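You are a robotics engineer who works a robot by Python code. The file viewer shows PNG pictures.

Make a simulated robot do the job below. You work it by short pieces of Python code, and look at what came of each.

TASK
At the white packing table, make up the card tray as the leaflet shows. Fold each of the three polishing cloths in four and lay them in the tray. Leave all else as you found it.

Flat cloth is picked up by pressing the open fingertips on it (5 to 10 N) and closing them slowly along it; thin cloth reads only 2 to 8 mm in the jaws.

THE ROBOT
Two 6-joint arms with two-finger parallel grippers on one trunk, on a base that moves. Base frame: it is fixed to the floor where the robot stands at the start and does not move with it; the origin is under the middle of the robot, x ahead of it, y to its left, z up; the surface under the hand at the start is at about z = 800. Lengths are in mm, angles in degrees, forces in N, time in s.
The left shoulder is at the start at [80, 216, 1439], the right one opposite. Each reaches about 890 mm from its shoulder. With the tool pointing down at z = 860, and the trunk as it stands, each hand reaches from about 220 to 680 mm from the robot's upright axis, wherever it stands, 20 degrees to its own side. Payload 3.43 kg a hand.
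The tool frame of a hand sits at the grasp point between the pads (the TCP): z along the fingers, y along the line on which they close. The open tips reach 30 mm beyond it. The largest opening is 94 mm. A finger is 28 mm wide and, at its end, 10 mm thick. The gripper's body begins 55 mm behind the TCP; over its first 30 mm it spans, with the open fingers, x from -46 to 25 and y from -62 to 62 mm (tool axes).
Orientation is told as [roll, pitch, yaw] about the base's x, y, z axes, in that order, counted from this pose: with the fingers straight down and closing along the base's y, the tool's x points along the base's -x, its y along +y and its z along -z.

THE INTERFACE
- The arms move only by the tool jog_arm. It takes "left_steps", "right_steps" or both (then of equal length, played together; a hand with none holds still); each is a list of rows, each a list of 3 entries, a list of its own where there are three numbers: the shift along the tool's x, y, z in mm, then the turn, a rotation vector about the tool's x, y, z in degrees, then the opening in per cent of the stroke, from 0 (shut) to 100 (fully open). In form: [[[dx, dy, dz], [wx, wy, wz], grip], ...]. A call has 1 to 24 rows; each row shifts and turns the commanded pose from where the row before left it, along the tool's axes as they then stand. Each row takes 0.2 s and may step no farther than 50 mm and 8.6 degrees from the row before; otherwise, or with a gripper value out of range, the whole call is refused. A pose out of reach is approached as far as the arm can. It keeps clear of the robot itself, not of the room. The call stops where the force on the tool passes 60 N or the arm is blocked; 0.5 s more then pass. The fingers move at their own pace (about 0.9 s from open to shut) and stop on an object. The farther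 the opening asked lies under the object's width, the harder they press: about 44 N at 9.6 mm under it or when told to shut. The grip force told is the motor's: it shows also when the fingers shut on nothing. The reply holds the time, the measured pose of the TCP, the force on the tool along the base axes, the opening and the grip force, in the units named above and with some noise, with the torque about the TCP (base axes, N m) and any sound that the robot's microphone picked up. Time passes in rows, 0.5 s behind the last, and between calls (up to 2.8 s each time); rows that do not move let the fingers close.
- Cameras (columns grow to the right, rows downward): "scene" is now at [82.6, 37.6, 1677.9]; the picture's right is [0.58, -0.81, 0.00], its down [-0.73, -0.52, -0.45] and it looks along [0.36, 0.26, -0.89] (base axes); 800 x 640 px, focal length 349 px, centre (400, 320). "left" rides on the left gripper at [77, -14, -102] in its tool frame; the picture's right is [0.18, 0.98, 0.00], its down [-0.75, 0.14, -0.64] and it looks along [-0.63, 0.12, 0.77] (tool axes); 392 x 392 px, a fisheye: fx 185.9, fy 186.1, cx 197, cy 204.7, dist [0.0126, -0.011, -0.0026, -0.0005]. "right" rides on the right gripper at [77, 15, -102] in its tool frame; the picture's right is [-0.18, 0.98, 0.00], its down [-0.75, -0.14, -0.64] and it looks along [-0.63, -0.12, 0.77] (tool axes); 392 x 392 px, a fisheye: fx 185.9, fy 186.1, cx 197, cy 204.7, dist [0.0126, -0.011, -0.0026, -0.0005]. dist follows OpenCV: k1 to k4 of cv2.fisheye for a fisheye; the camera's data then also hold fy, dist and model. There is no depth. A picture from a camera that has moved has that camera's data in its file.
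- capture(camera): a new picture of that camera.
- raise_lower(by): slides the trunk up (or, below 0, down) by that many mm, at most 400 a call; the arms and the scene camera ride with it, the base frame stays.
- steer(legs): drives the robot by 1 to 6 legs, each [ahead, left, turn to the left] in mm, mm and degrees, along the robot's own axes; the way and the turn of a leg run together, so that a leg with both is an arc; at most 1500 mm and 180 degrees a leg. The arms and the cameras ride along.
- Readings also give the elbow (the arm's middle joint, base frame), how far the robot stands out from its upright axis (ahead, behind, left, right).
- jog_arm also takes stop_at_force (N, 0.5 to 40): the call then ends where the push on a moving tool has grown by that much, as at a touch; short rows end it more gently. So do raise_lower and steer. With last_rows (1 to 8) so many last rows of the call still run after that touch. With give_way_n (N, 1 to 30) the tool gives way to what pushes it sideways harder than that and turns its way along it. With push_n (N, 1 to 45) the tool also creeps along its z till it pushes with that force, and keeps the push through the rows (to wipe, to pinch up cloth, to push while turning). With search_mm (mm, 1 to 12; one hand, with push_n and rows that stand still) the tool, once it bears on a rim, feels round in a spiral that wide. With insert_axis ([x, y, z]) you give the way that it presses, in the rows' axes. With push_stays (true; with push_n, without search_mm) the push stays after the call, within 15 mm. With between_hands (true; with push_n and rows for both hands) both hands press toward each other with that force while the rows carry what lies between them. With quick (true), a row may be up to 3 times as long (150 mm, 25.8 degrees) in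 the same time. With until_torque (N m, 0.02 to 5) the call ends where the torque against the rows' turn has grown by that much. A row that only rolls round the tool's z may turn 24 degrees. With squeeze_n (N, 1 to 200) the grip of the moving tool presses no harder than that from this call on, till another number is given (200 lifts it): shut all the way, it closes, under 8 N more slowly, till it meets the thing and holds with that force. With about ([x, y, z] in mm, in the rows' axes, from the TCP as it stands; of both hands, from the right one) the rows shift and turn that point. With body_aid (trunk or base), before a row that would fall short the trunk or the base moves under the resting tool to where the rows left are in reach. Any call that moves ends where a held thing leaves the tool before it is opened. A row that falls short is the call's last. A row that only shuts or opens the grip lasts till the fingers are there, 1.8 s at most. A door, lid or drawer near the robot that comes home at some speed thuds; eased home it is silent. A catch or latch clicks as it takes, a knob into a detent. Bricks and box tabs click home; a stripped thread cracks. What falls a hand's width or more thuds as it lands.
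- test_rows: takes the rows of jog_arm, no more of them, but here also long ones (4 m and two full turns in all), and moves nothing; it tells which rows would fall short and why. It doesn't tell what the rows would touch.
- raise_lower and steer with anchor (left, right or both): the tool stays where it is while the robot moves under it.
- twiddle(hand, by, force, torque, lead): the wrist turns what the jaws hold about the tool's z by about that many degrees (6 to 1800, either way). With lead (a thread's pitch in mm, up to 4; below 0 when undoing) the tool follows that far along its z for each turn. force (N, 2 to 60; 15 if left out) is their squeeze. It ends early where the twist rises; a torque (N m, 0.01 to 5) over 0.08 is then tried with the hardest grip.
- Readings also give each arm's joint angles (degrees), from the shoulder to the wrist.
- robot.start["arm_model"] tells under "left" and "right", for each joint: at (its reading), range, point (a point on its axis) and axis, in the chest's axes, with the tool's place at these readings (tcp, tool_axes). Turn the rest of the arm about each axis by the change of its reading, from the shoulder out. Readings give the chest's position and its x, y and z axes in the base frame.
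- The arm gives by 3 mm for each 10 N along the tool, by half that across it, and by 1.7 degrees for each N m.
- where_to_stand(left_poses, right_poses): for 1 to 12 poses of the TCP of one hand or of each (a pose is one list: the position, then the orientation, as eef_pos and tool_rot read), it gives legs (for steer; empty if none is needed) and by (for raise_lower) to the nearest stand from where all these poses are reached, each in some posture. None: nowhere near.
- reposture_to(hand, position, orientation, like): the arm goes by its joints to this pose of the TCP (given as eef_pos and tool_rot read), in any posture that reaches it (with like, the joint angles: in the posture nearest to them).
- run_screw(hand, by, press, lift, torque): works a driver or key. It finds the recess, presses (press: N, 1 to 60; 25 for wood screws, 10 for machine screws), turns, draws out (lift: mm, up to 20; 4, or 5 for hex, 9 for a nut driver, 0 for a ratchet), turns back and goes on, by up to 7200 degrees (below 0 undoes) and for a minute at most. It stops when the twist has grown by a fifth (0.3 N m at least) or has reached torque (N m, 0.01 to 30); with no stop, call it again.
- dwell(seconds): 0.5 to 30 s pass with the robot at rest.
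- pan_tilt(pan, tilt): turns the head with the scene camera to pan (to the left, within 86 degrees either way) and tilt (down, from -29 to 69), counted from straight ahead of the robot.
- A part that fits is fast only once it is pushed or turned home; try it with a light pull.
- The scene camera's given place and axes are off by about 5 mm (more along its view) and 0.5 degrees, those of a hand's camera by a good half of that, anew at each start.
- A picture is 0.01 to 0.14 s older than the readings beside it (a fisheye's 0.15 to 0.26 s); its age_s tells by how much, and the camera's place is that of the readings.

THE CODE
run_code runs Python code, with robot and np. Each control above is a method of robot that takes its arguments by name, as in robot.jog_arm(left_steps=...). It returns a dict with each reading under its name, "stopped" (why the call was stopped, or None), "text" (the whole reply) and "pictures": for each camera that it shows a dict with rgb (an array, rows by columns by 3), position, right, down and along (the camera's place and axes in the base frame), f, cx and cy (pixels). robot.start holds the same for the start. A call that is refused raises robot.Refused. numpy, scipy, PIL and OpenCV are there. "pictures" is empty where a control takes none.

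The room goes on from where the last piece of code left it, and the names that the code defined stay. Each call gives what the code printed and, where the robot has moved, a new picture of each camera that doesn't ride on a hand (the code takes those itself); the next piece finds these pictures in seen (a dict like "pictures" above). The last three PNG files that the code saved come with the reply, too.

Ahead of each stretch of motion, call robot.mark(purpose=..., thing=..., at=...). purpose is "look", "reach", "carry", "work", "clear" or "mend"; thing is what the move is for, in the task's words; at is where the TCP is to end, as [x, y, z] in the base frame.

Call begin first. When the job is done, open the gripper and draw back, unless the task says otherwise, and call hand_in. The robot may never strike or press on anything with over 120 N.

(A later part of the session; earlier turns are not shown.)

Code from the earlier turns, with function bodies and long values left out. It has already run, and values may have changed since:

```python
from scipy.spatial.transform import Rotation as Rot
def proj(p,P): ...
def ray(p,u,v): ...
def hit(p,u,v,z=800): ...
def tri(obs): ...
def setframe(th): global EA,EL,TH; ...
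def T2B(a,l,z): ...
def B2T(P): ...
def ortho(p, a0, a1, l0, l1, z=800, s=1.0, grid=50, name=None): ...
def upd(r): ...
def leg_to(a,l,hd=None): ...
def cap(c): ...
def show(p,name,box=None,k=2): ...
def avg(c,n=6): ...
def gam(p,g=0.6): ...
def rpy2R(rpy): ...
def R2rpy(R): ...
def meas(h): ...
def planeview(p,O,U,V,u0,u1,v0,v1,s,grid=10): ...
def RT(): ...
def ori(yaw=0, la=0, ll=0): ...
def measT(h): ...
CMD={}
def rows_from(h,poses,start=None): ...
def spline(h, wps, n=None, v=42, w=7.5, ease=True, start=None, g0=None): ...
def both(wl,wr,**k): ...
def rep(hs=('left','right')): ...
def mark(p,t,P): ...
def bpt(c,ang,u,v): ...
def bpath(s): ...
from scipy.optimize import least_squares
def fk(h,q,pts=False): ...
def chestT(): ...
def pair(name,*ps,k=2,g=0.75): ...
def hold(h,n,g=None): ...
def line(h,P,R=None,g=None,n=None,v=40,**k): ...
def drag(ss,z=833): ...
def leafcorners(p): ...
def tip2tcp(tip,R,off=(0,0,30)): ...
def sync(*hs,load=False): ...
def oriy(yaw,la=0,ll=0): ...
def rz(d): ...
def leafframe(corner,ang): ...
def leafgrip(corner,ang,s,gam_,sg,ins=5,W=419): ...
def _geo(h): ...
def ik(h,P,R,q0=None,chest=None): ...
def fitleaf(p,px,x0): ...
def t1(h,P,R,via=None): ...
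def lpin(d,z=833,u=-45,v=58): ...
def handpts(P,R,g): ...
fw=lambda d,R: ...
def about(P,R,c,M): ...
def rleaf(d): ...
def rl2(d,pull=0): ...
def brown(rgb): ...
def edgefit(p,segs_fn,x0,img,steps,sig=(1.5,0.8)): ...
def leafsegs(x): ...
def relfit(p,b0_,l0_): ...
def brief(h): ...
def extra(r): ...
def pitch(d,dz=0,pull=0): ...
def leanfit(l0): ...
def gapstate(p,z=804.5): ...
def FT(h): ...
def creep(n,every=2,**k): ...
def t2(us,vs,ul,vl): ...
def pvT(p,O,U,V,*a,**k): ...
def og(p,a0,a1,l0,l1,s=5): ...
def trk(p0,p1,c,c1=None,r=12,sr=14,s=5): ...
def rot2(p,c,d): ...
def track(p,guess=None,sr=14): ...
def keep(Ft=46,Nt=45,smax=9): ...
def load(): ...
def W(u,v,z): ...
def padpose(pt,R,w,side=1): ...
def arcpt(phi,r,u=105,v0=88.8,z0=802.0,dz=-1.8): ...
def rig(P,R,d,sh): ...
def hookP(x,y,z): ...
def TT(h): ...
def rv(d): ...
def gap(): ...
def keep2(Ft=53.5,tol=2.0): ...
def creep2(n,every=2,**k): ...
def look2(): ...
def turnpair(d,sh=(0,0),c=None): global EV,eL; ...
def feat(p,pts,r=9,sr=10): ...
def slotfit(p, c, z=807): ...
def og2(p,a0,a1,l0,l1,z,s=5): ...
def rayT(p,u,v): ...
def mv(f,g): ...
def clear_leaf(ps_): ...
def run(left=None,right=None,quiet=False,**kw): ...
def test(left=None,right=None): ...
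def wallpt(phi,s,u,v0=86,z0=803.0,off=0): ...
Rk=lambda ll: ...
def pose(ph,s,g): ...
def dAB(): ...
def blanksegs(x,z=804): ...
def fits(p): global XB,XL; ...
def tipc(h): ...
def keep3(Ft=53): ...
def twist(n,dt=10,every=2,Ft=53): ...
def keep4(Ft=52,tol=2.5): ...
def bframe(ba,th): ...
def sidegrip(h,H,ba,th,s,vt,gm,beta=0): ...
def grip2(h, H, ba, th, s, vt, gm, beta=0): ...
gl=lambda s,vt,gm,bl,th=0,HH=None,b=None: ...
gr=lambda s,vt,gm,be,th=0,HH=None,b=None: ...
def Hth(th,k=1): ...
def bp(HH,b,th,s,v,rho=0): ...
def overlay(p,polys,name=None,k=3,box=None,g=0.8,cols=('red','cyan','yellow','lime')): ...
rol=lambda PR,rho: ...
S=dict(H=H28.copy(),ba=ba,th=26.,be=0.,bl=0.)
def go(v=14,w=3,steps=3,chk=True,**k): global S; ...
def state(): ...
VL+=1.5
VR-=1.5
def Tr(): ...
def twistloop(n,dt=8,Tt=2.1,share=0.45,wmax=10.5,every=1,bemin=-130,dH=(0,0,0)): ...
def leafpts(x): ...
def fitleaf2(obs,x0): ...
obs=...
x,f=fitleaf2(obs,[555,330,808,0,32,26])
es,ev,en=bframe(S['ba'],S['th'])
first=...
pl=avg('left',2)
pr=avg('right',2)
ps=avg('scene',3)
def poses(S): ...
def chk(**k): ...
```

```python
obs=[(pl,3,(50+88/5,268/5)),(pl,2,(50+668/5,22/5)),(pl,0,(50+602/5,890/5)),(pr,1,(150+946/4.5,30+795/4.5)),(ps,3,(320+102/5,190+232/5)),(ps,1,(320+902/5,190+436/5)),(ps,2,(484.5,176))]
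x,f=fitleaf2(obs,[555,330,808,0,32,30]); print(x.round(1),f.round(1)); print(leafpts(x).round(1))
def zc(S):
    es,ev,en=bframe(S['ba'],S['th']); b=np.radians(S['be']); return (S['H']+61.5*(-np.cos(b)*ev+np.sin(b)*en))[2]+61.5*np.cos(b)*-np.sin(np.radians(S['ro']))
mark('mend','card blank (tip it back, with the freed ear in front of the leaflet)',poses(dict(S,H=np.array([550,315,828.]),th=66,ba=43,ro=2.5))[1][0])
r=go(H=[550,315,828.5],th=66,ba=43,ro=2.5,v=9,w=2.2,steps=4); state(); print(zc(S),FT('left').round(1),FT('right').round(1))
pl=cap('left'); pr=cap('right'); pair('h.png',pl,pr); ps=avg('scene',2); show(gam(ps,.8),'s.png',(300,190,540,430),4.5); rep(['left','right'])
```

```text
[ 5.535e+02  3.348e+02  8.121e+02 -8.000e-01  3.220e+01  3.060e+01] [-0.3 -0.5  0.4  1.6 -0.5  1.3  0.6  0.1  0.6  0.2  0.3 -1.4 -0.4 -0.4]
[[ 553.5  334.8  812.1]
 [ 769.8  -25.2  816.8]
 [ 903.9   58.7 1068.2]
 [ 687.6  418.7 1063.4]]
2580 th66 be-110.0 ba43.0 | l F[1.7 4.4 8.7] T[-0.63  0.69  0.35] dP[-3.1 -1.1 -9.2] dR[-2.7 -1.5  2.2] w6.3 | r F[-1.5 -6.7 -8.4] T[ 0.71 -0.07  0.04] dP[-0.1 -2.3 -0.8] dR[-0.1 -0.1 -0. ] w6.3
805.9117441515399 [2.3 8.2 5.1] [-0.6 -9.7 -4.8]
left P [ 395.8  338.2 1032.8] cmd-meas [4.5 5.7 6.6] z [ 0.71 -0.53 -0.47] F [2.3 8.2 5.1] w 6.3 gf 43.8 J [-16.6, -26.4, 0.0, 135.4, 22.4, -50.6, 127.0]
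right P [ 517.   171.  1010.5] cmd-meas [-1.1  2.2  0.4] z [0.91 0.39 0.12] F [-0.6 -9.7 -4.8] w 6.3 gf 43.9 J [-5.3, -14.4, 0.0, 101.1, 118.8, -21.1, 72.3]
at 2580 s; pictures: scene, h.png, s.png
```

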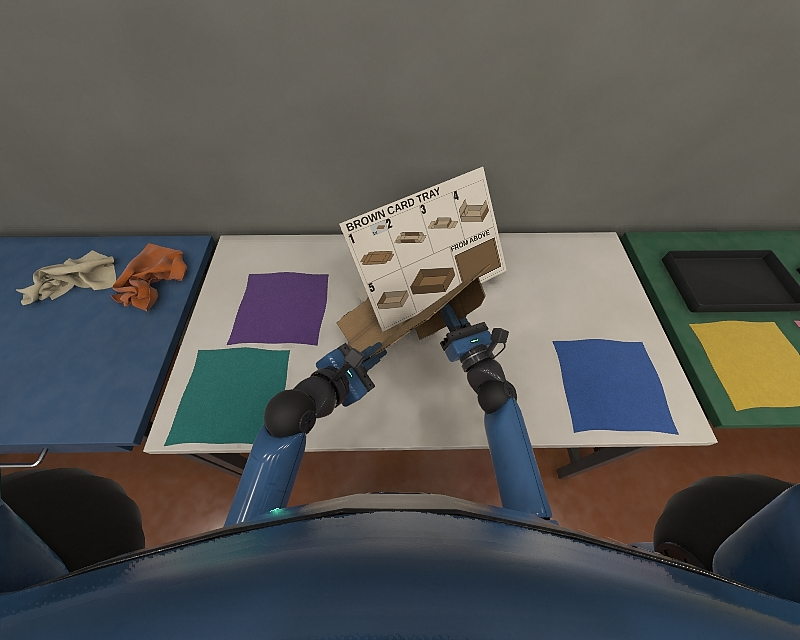

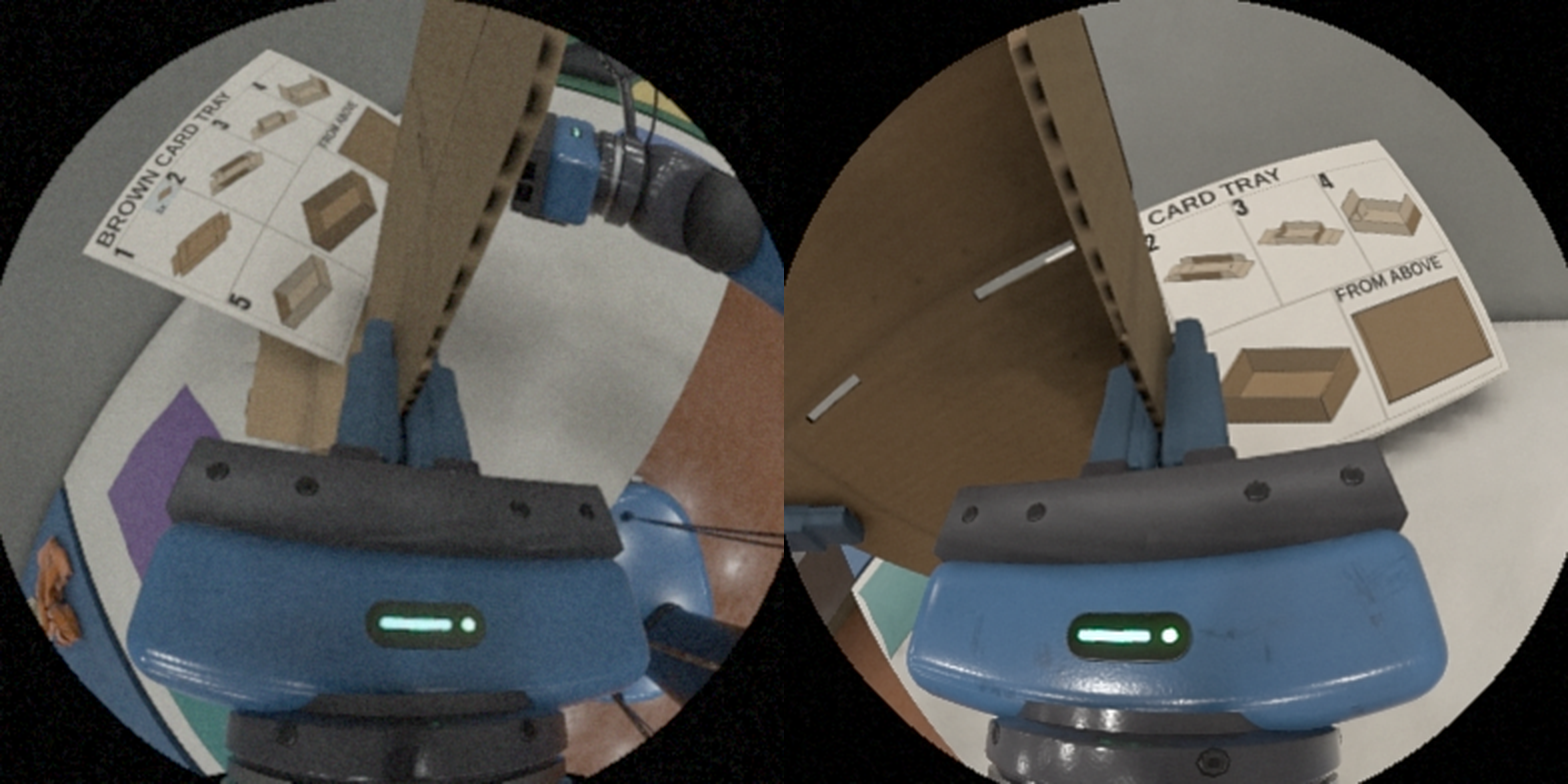

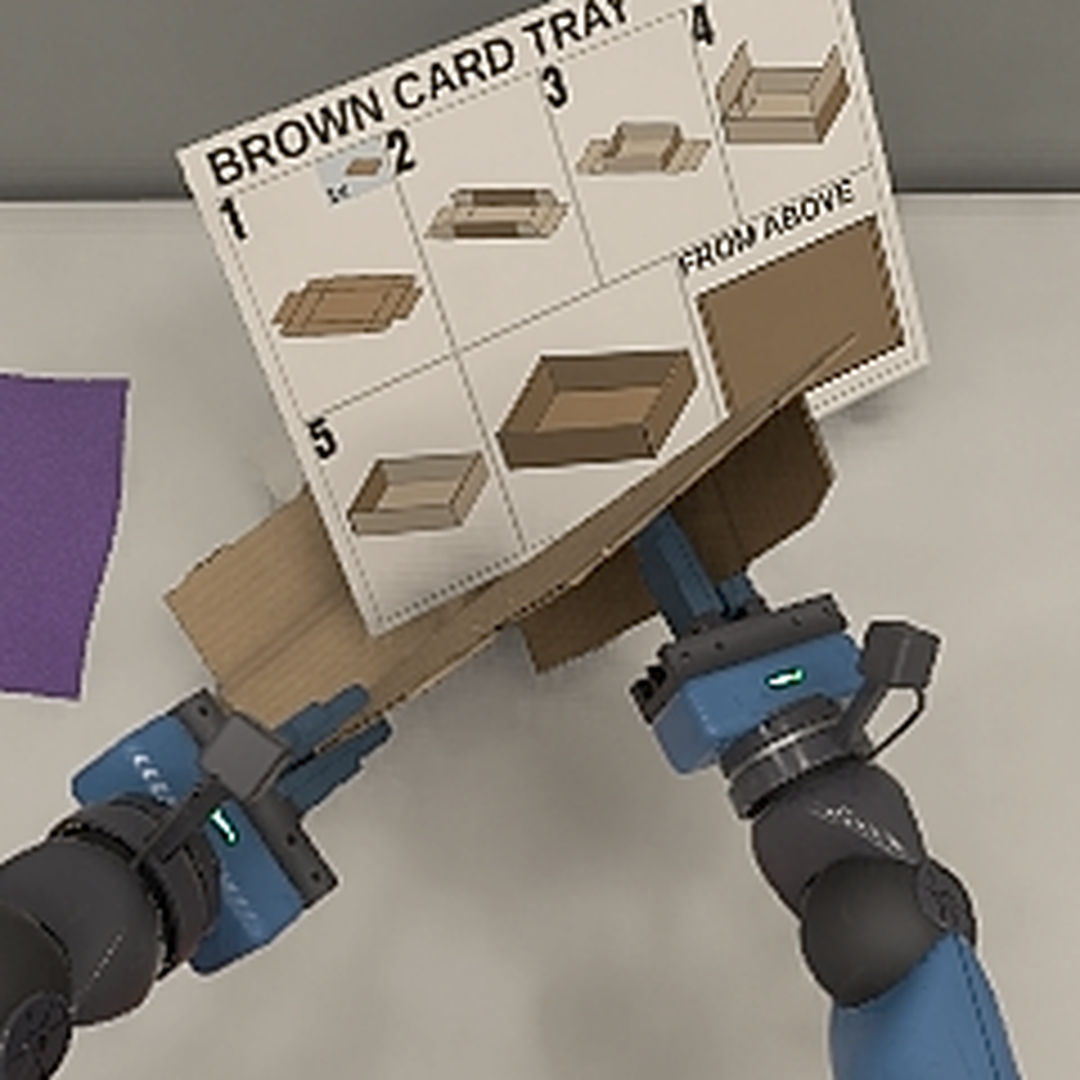

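```python
poses0=poses
P,R=measT('left'); CMD['left']=(P-0.15*FT('left'),R)
Pm,Rm,_=poses0(S)[0]; GOFF=(Rm.T@(CMD['left'][0]-Pm),Rm.T@R); print(GOFF[0].round(1),Rot.from_matrix(GOFF[1]).as_rotvec(degrees=True).round(1))
def poses(S):
    (P,R,g),r_=poses0(S); return [(P+R@GOFF[0],R@GOFF[1],g),r_]
mark('mend','card blank (rest the freed ear on the table)',poses(dict(S,H=S['H']-[0,0,12]))[1][0])
fz=lambda: FT('left')[2]+FT('right')[2]
f0=fz()
for dz,ro in ((5,4),(3,4),(2.5,4),(2.5,4),(2.5,4),(2.5,4)):
    r=go(H=S['H']-[0,0,dz],ro=ro,v=4,w=1.2,steps=1,chk=False); print(S['H'][2],round(fz()-f0,1),FT('left').round(1),FT('right').round(1))
    if r['stopped'] or fz()-f0>6.5: break
pl=avg('left',2); pr=avg('right',2); pair('h.png',pl,pr); ps=avg('scene',2); show(gam(ps,.8),'s.png',(300,160,540,400),4.5)
```

```text
[-2.1 10.5  3.3] [-1.7 -2.3  2.5]
823.5 -1.5 [0.9 8.  3.7] [  0.4 -10.3  -4.9]
820.5 -0.5 [0.7 8.8 3.5] [  1.2 -10.2  -3.7]
818.0 0.9 [1.2 8.2 3.9] [-0.2 -9.7 -2.7]
815.5 0.8 [0.6 7.7 4. ] [  0.4 -10.6  -2.9]
813.0 2.3 [1.2 8.3 4.4] [  0.1 -10.5  -1.8]
810.5 11.0 [-0.1  8.4  8.4] [ -0.2 -11.4   2.9]
at 2583 s; pictures: scene, h.png, s.png
```

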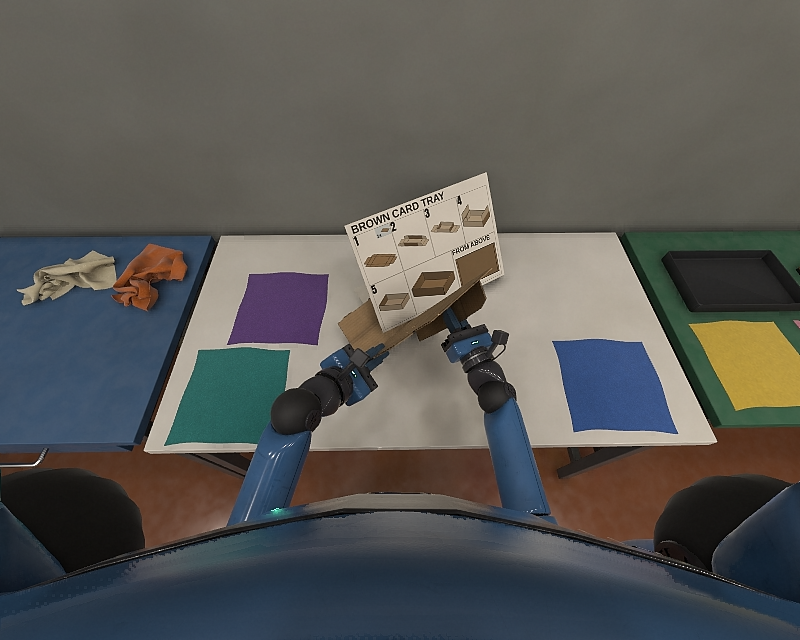

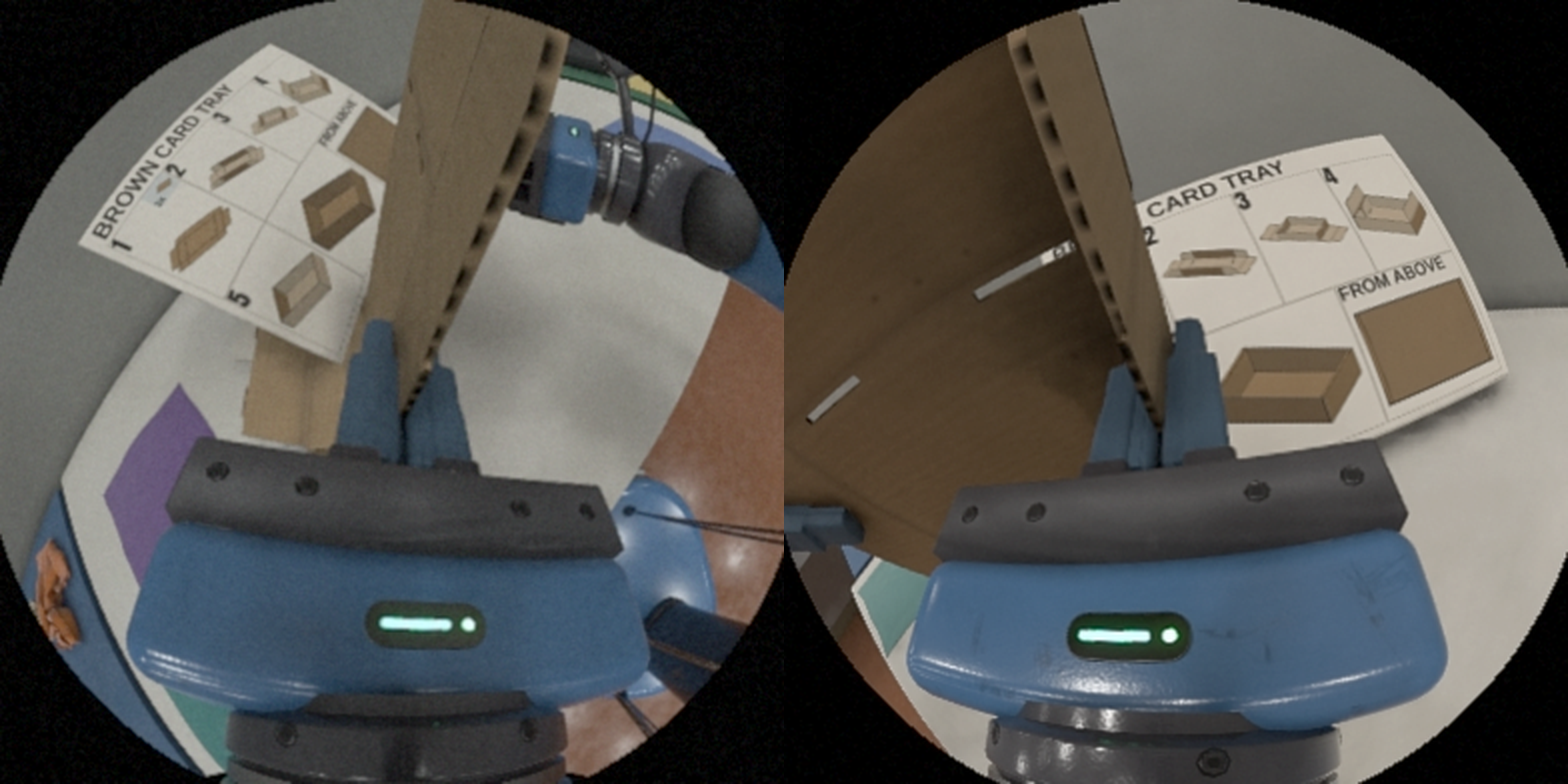

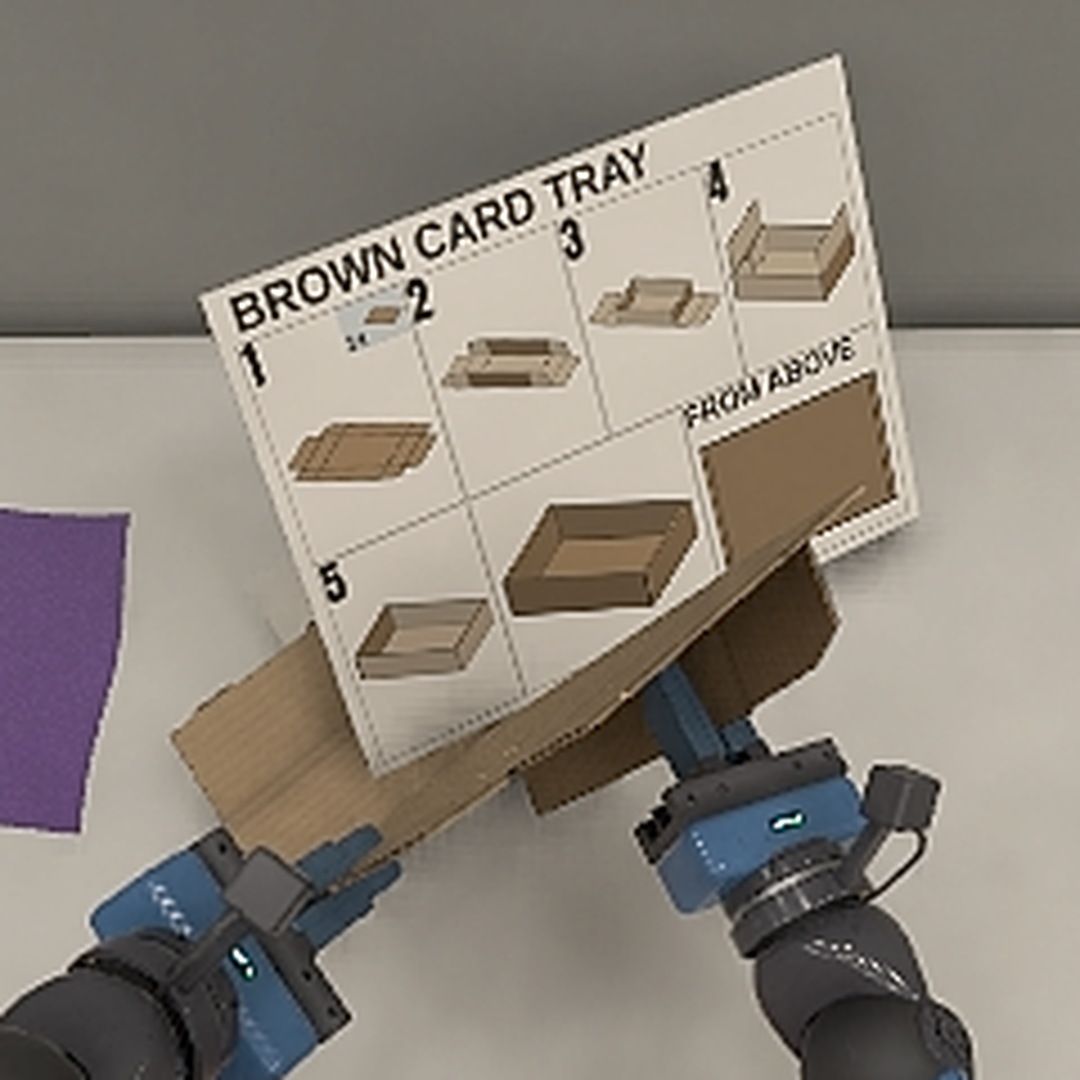

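```python
c=lambda u,v: (300+u/4.5,160+v/4.5)
obs=[(ps,3,c(198,299)),(ps,2,c(838,54)),(ps,1,c(918,520)),(ps,0,c(378,778)),(pl,3,(79/2,243/2)),(pl,2,(270/2,43/2)),(pl,0,(342/2,365/2)),(pr,2,((1381-784)/2,133/2)),(pr,1,((1507-784)/2,373/2))]
x,f=fitleaf2(obs,[555,330,808,0,32,30]); print(x.round(1),f.round(1)); print(leafpts(x).round(1))
ZC=zc(S)+1.2; print(ZC)
mark('mend','card blank (bend the right long wall straight again)',poses(dict(S,be=-60,ba=22))[1][0])
for be in (-104,-98,-92,-86):
    Si=dict(S,be=be,ba=S['ba']-2); Hn=S['H']+[0,0,ZC-zc(Si)]
    r=go(H=Hn,be=be,ba=Si['ba'],v=6,w=1.5,steps=1,chk=False); state(); print('   fz',round(fz()-f0,1))
    if r['stopped'] or Tr()<-1.3: break
pl=avg('left',2); pr=avg('right',2); pair('h.png',pl,pr); ps=avg('scene',2); show(gam(ps,.8),'s.png',(300,160,540,400),4.5)
```

```text
[5.656e+02 3.273e+02 8.251e+02 4.000e-01 3.490e+01 3.040e+01] [ 0.7  0.6  0.1 -0.6  0.  -2.9 -0.3  0.2 -1.9  0.4 -0.2  0.3  0.2  1.5
  2.1  1.2  1.   0. ]
[[ 565.6  327.3  825.1]
 [ 777.1  -35.6  823. ]
 [ 924.5   48.9 1066.6]
 [ 713.   411.7 1068.7]]
789.6615178683473
2585 th66 be-104.0 ba41.0 | l F[3.5 3.7 4.1] T[-0.26  0.32 -0.08] dP[1.6 1.  1.3] dR[-0.1 -0.5 -0.3] w6.3 | r F[-2.3 -6.3 -4.3] T[ 0.52 -0.47 -0.07] dP[ 1.9 -1.4  1.2] dR[-0.2 -0.7 -0.3] w6.3
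   fz 0.7
2586 th66 be-98.0 ba39.0 | l F[3.4 3.4 3.2] T[-0.32  0.23  0.06] dP[1.5 0.8 1.1] dR[-0.  -0.4 -0.3] w6.3 | r F[-1.3 -7.  -4.1] T[ 0.44 -0.44 -0.18] dP[ 1.9 -1.1  1.2] dR[-0.2 -0.6 -0.4] w6.3
   fz 1.2
2588 th66 be-92.0 ba37.0 | l F[4.  1.9 1.8] T[-0.37  0.27  0.06] dP[ 1.8  0.3 -0.3] dR[-0.1 -0.4 -0. ] w6.3 | r F[-1.9 -3.6 -1.6] T[-0.07 -0.57 -0.3 ] dP[ 1.2 -0.3  2.3] dR[-1.1 -0.5 -0.3] w6.3
   fz 1.7
2589 th66 be-86.0 ba35.0 | l F[ 1.2 -6.8 -3.5] T[-0.48  0.17 -0.  ] dP[ 0.8 -2.3 -1.8] dR[-0.1 -0.4 -0.2] w6.3 | r F[-1.7  4.7  3.5] T[-1.11 -0.38 -0.24] dP[1.  1.1 2.5] dR[-2.8 -0.4 -0.4] w8.0
   fz -0.7
at 2589 s; pictures: scene, h.png, s.png
```

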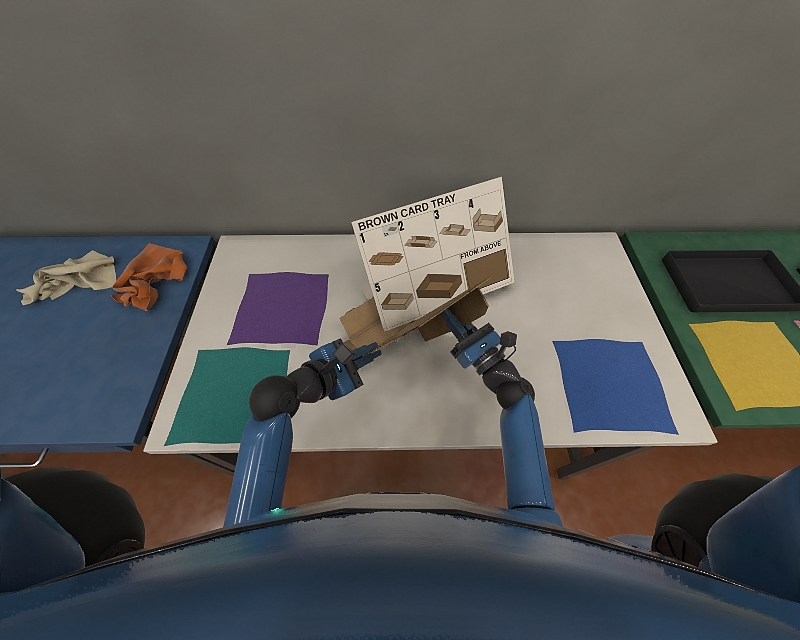

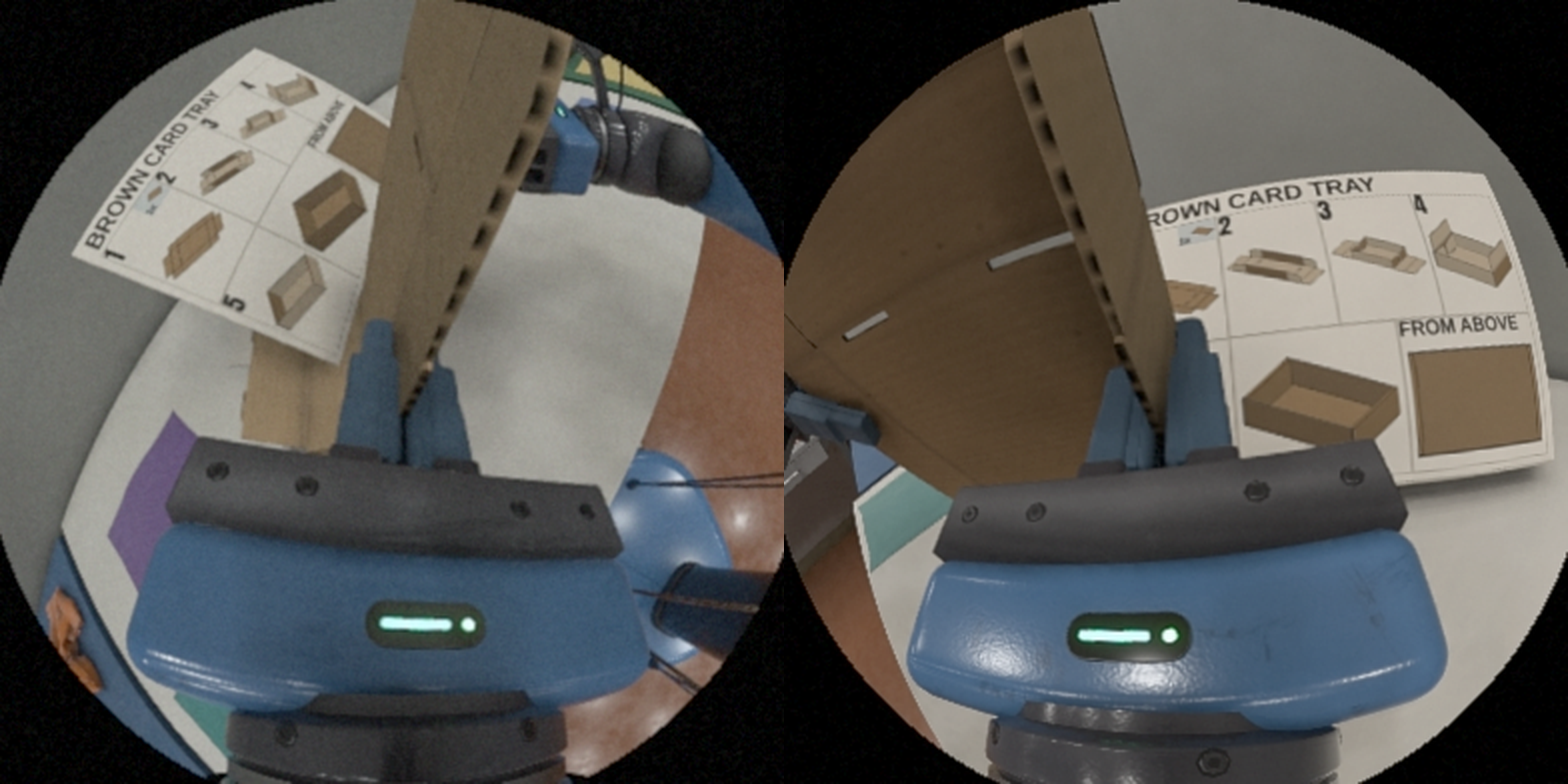

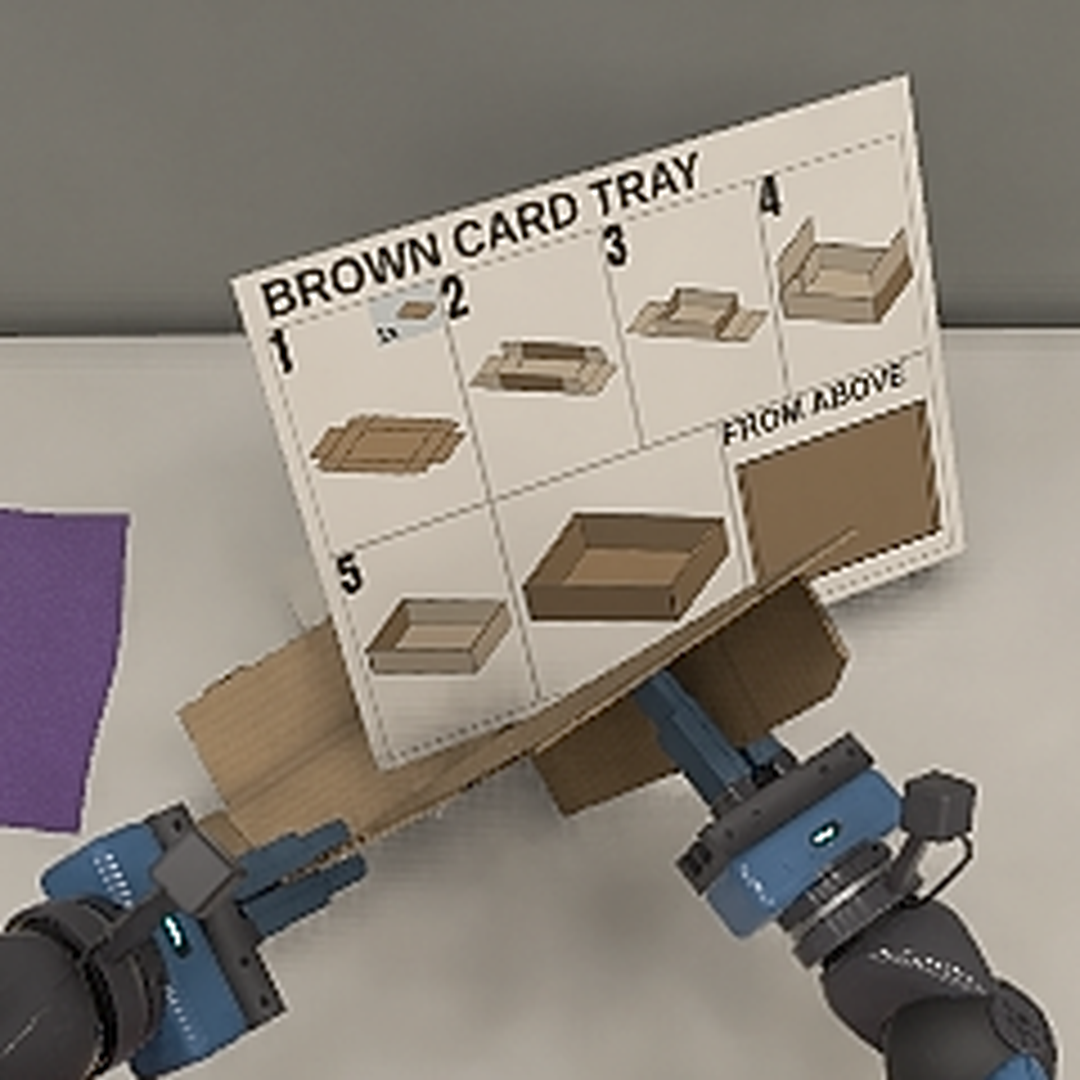

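```python
mark('mend','card blank (bring the ear in higher on the leaflet)',poses(dict(S,be=-101,th=58,ro=8.5,H=S['H']+[0,0,10]))[1][0])
r=go(be=-102,v=6,w=2,steps=1,chk=False); state()
Si=dict(S,th=58,ro=8.3,ba=33); Hn=S['H']+[0,0,ZC+1-zc(Si)]
r=go(H=Hn,th=58,ro=8.3,ba=33,v=8,w=2,steps=2); state(); print('   fz',round(fz()-f0,1))
for i in range(5):
    if fz()-f0>5.5: break
    r=go(H=S['H']-[0,0,1.5],v=4,w=1.2,steps=1,chk=False); print(S['H'][2],round(fz()-f0,1),FT('left').round(1),FT('right').round(1))
pl=avg('left',2); pr=avg('right',2); pair('h.png',pl,pr); ps=avg('scene',2); show(gam(ps,.8),'s.png',(300,160,540,400),4.5)
```

```text
2591 th66 be-102.0 ba35.0 | l F[-0.5  2.7  4. ] T[-0.55  0.67 -0.38] dP[0.9 0.6 0.7] dR[-0.2 -0.3 -0.3] w6.3 | r F[-0.7 -6.3 -5.3] T[ 0.68 -0.25 -0.15] dP[ 0.9 -1.8  0.7] dR[ 0.1 -0.2 -0.2] w6.3
2593 th58 be-102.0 ba33.0 | l F[0.6 5.  1.5] T[-0.51  0.42 -0.5 ] dP[0.6 1.  0. ] dR[-0.1 -0.5 -0.7] w6.3 | r F[ 1.1 -6.2 -1.7] T[ 0.65 -0.21 -0.31] dP[ 2.  -1.6  1.7] dR[ 0.2 -0.5 -0.6] w6.3
   fz 1.0
819.1935616446722 1.5 [-1.4  6.9  2. ] [ 0.2 -8.2 -0.2]
817.6935616446722 3.3 [-2.2  5.8  2.9] [ 1.5 -7.6  0.7]
816.1935616446722 7.4 [-0.9  4.3  4.2] [-0.9 -6.9  3.5]
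at 2594 s; pictures: scene, h.png, s.png
```

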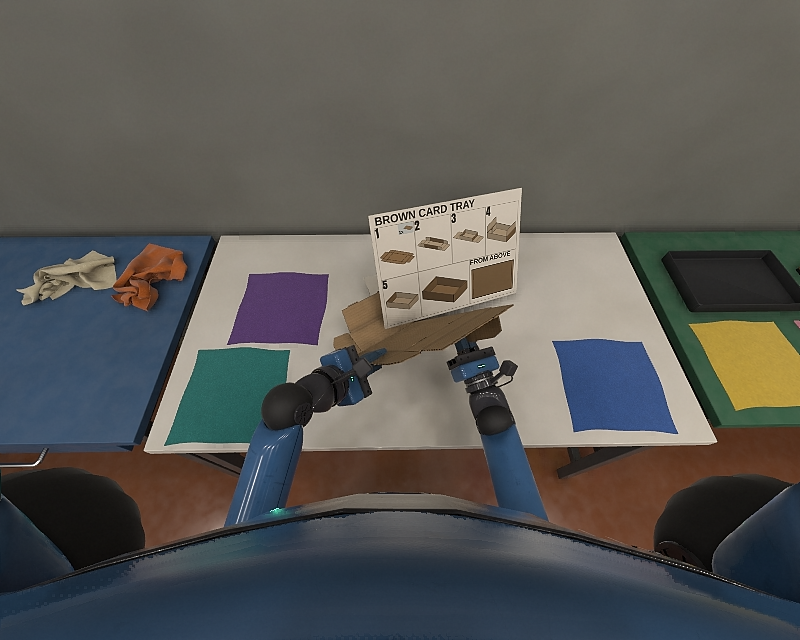

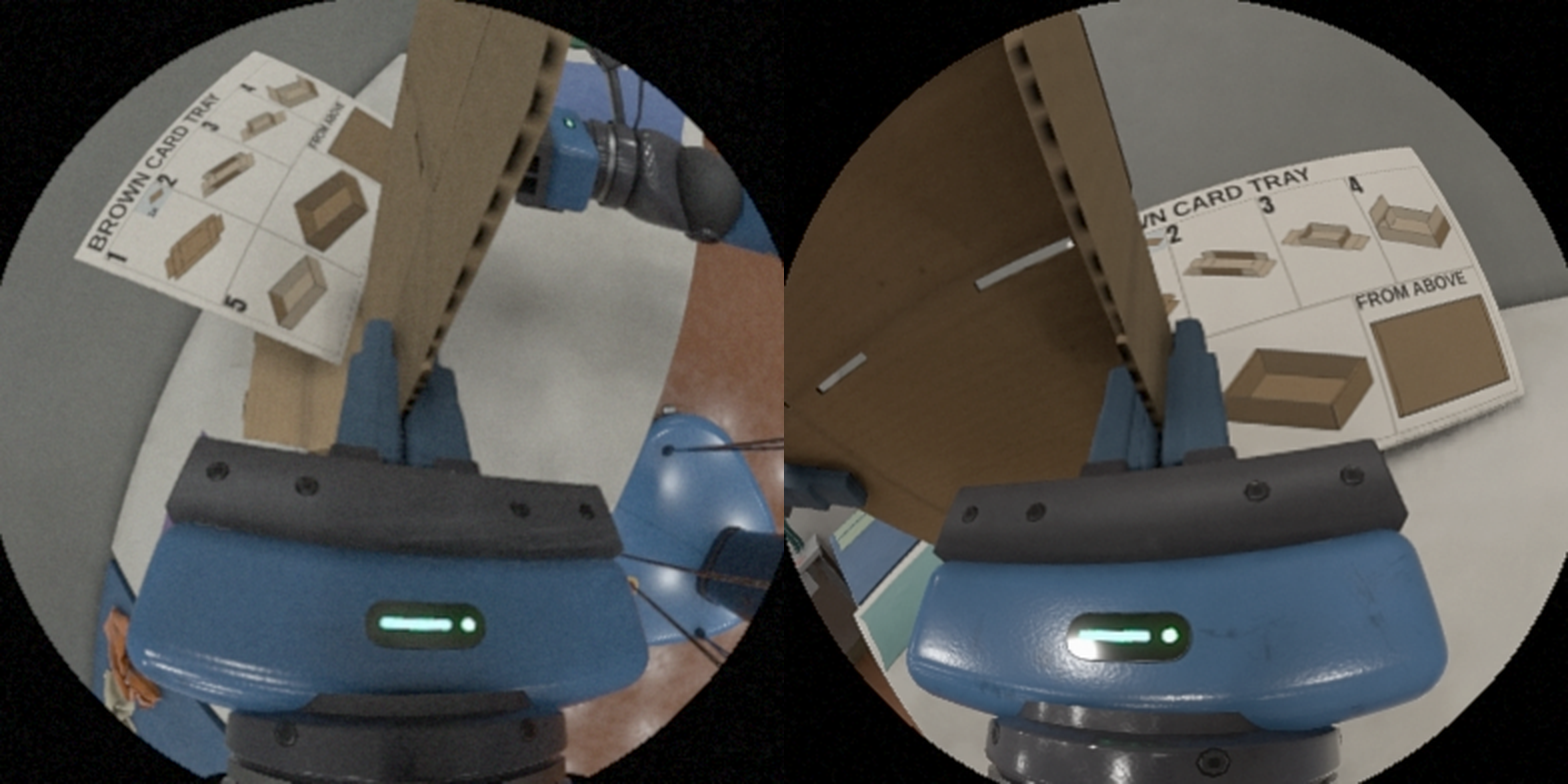

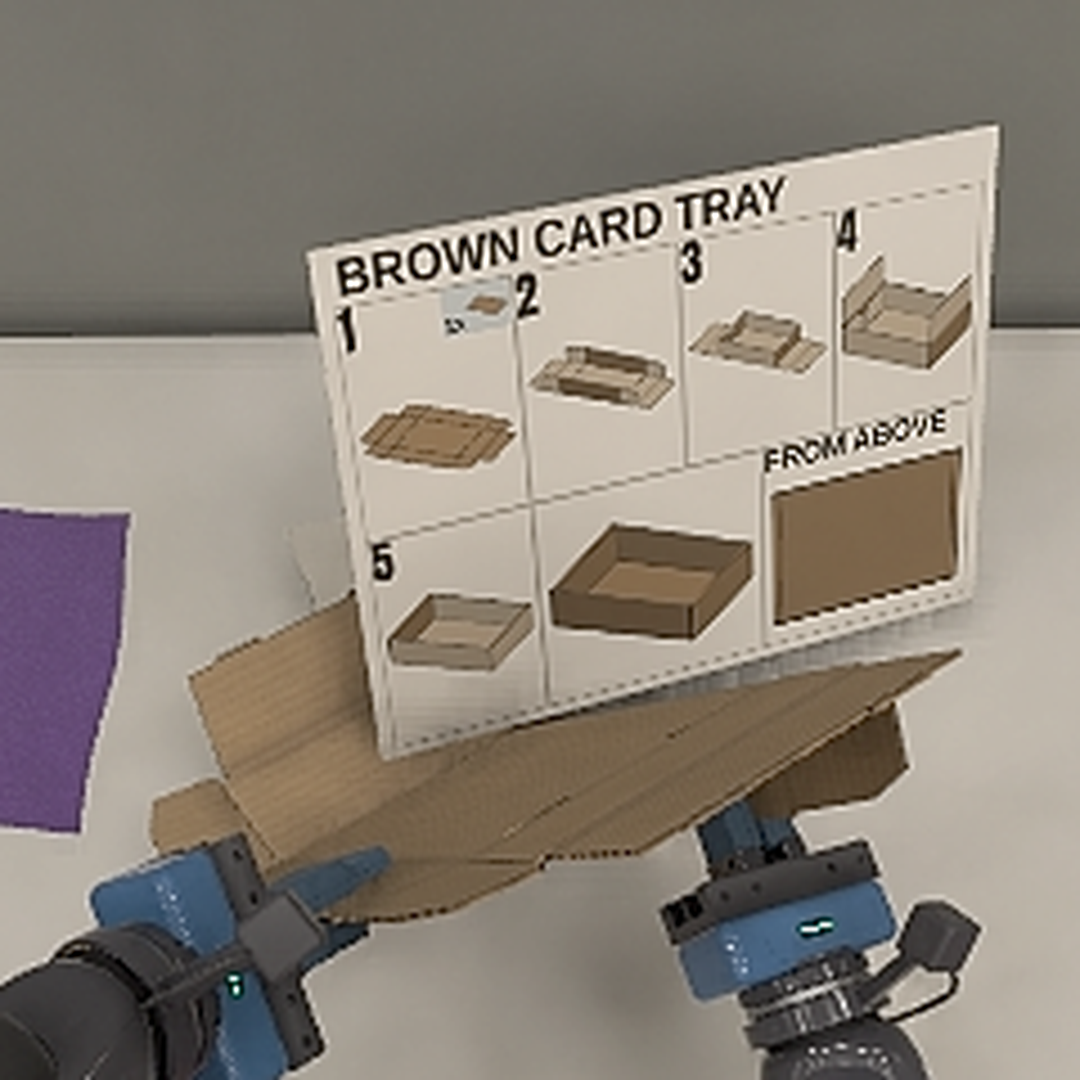

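```python
ZC=zc(S)
mark('mend','card blank (bend the right long wall straight again)',poses(dict(S,be=-70,ba=22))[1][0])
for be in (-96,-91,-86,-79,-70):
    Si=dict(S,be=be,ba=S['ba']-2); Hn=S['H']+[0,0,ZC-zc(Si)]
    r=go(H=Hn,be=be,ba=Si['ba'],v=6,w=1.5,steps=1,chk=False); state(); print('   fz',round(fz()-f0,1))
    if r['stopped'] or Tr()<-0.9: break
pl=avg('left',2); pr=avg('right',2); pair('h.png',pl,pr); ps=avg('scene',2); show(gam(ps,.8),'s.png',(300,160,540,400),4.5)
```

```text
2596 th58 be-96.0 ba31.0 | l F[5.5 4.5 2.6] T[-0.54  0.21 -0.32] dP[2.7 1.3 0.1] dR[-0.1 -1.1 -0.5] w6.3 | r F[ 0.1 -3.5 -0.3] T[ 0.23 -0.35 -0.22] dP[ 3.  -0.3  3. ] dR[-0.5 -1.1 -0.6] w6.3
   fz 5.6
2597 th58 be-91.0 ba29.0 | l F[4.4 3.5 2.4] T[-0.42  0.08 -0.11] dP[1.9 0.8 0.5] dR[-0.  -0.9 -0.5] w6.3 | r F[-0.  -3.4  1.7] T[ 0.14 -0.32 -0.34] dP[ 2.5 -0.8  4. ] dR[-0.3 -1.  -0.6] w6.3
   fz 5.6
2598 th58 be-86.0 ba27.0 | l F[4.3 3.9 1.7] T[-0.14  0.21 -0.21] dP[1.9 0.9 0.3] dR[-0.1 -1.1 -0.4] w6.3 | r F[ 0.2 -4.6  1.4] T[ 0.23 -0.28 -0.35] dP[ 2.3 -0.4  3.7] dR[-0.4 -1.  -0.6] w6.3
   fz 5.1
2599 th58 be-79.0 ba25.0 | l F[4.9 4.  0.9] T[-0.44  0.15 -0.16] dP[2.3 1.2 0.4] dR[-0.2 -1.1 -0.3] w6.3 | r F[ 1.1 -2.6  1.3] T[ 0.25 -0.23 -0.32] dP[2.3 0.3 3.3] dR[-0.4 -0.9 -0.6] w6.3
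   fz 5.9
2601 th58 be-70.0 ba23.0 | l F[5.7 3.7 1.9] T[-0.5   0.36  0.03] dP[ 2.4  1.3 -0. ] dR[-0.1 -0.9 -0.3] w6.3 | r F[ 0.2 -2.4  1.7] T[ 0.18 -0.21 -0.35] dP[2.6 1.1 3.4] dR[-0.7 -0.6 -0.8] w6.3
   fz 6.6
at 2601 s; pictures: scene, h.png, s.png
```

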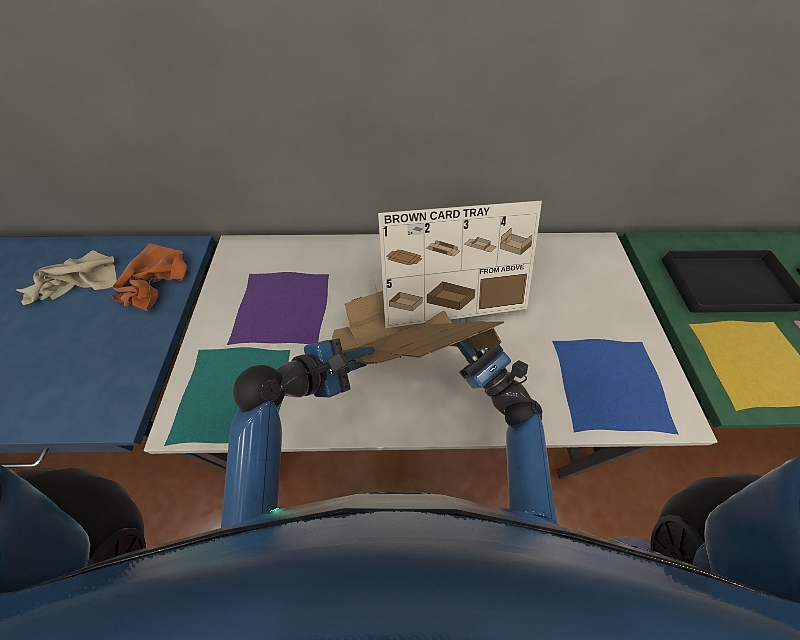

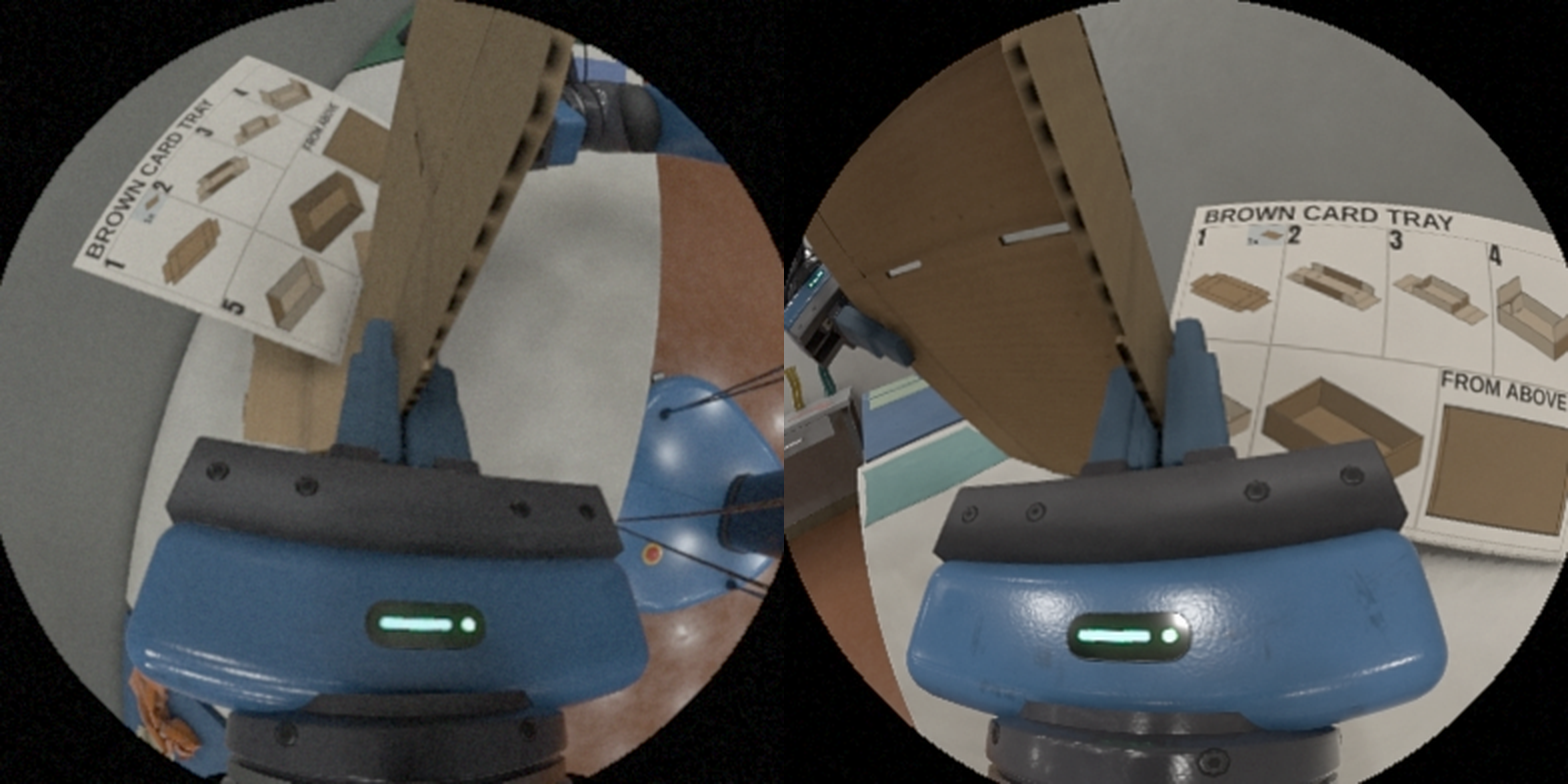

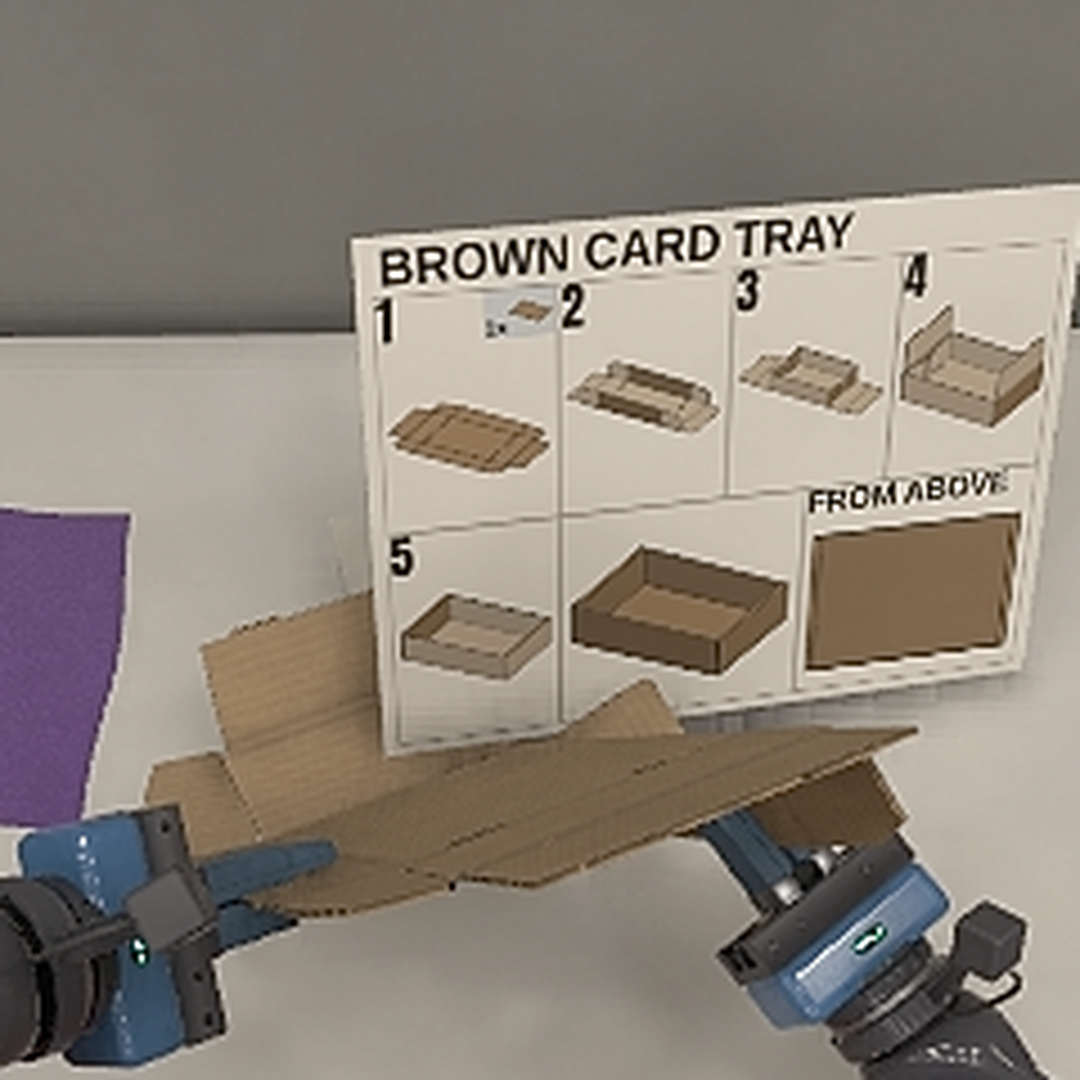

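```python
mark('mend','card blank (bend the right long wall straight again)',poses(dict(S,be=-8,ba=8,th=80,ro=2.5,H=np.array([545,315,803.])))[1][0])
r=go(H=[548,315,813],be=-45,ba=16,th=66,ro=5,v=10,w=3,steps=2); state(); print('   fz',round(fz()-f0,1))
assert not r['stopped'] and Tr()>-0.9
r=go(H=[545,315,803],be=-16,ba=8,th=80,ro=2.5,v=10,w=3,steps=2); state(); print('   fz',round(fz()-f0,1))
for be in (-11,-7,-3,1,5):
    if r['stopped'] or Tr()<-1.1: break
    r=go(be=be,v=6,w=1.5,steps=1,chk=False); state()
pl=avg('left',2); pr=avg('right',2); pair('h.png',pl,pr); ps=avg('scene',2); show(gam(ps,.8),'s.png',(300,180,590,420),4)
```

```text
2604 th66 be-45.0 ba16.0 | l F[-0.1  0.8  0.9] T[-0.48  0.4  -0.22] dP[ 1.7 -1.   1. ] dR[-0.4 -0.5  0.1] w6.3 | r F[-2.4 -4.3 -0.9] T[ 0.07 -0.23 -0.41] dP[ 0.9 -0.2  1.2] dR[-0.3 -0.1 -0.9] w6.3
   fz -2.6
2606 th80 be-16.0 ba8.0 | l F[ 2.6 -0.3  1.3] T[-0.37  0.36 -0.11] dP[ 3.8 -0.9  1.7] dR[ 0.1 -0.4  0.5] w6.3 | r F[-1.5 -1.   0.2] T[-0.16 -0.35 -0.53] dP[1.4 0.2 1. ] dR[-0.2 -0.4 -1.1] w6.3
   fz 1.1
2607 th80 be-11.0 ba8.0 | l F[ 1.4 -0.   2.5] T[-0.38  0.39 -0.18] dP[ 3.5 -0.9  1.8] dR[ 0.1 -0.4  0.5] w6.3 | r F[-1.  -1.  -1.3] T[-0.25 -0.38 -0.81] dP[1.3 0.3 0.6] dR[-0.5 -0.5 -1.2] w6.3
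2608 th80 be-7.0 ba8.0 | l F[ 2.1 -0.1  1.4] T[-0.21  0.4  -0.11] dP[ 3.5 -1.3  1.6] dR[ 0.3 -0.4  0.6] w6.3 | r F[-1.3 -0.9  0.3] T[-0.8  -0.46 -0.58] dP[1.2 0.2 0.5] dR[-1.5 -0.5 -1.2] w6.3
2610 th80 be-3.0 ba8.0 | l F[ 3.1 -1.4  1.1] T[ 0.02  0.49 -0.06] dP[ 4.  -1.8  1.4] dR[ 0.5 -0.4  0.6] w6.3 | r F[-2.3  0.   0.9] T[-1.14 -0.4  -0.68] dP[ 1.4 -0.2  1.5] dR[-2.1 -0.7 -1.1] w6.6
at 2610 s; pictures: scene, h.png, s.png
```

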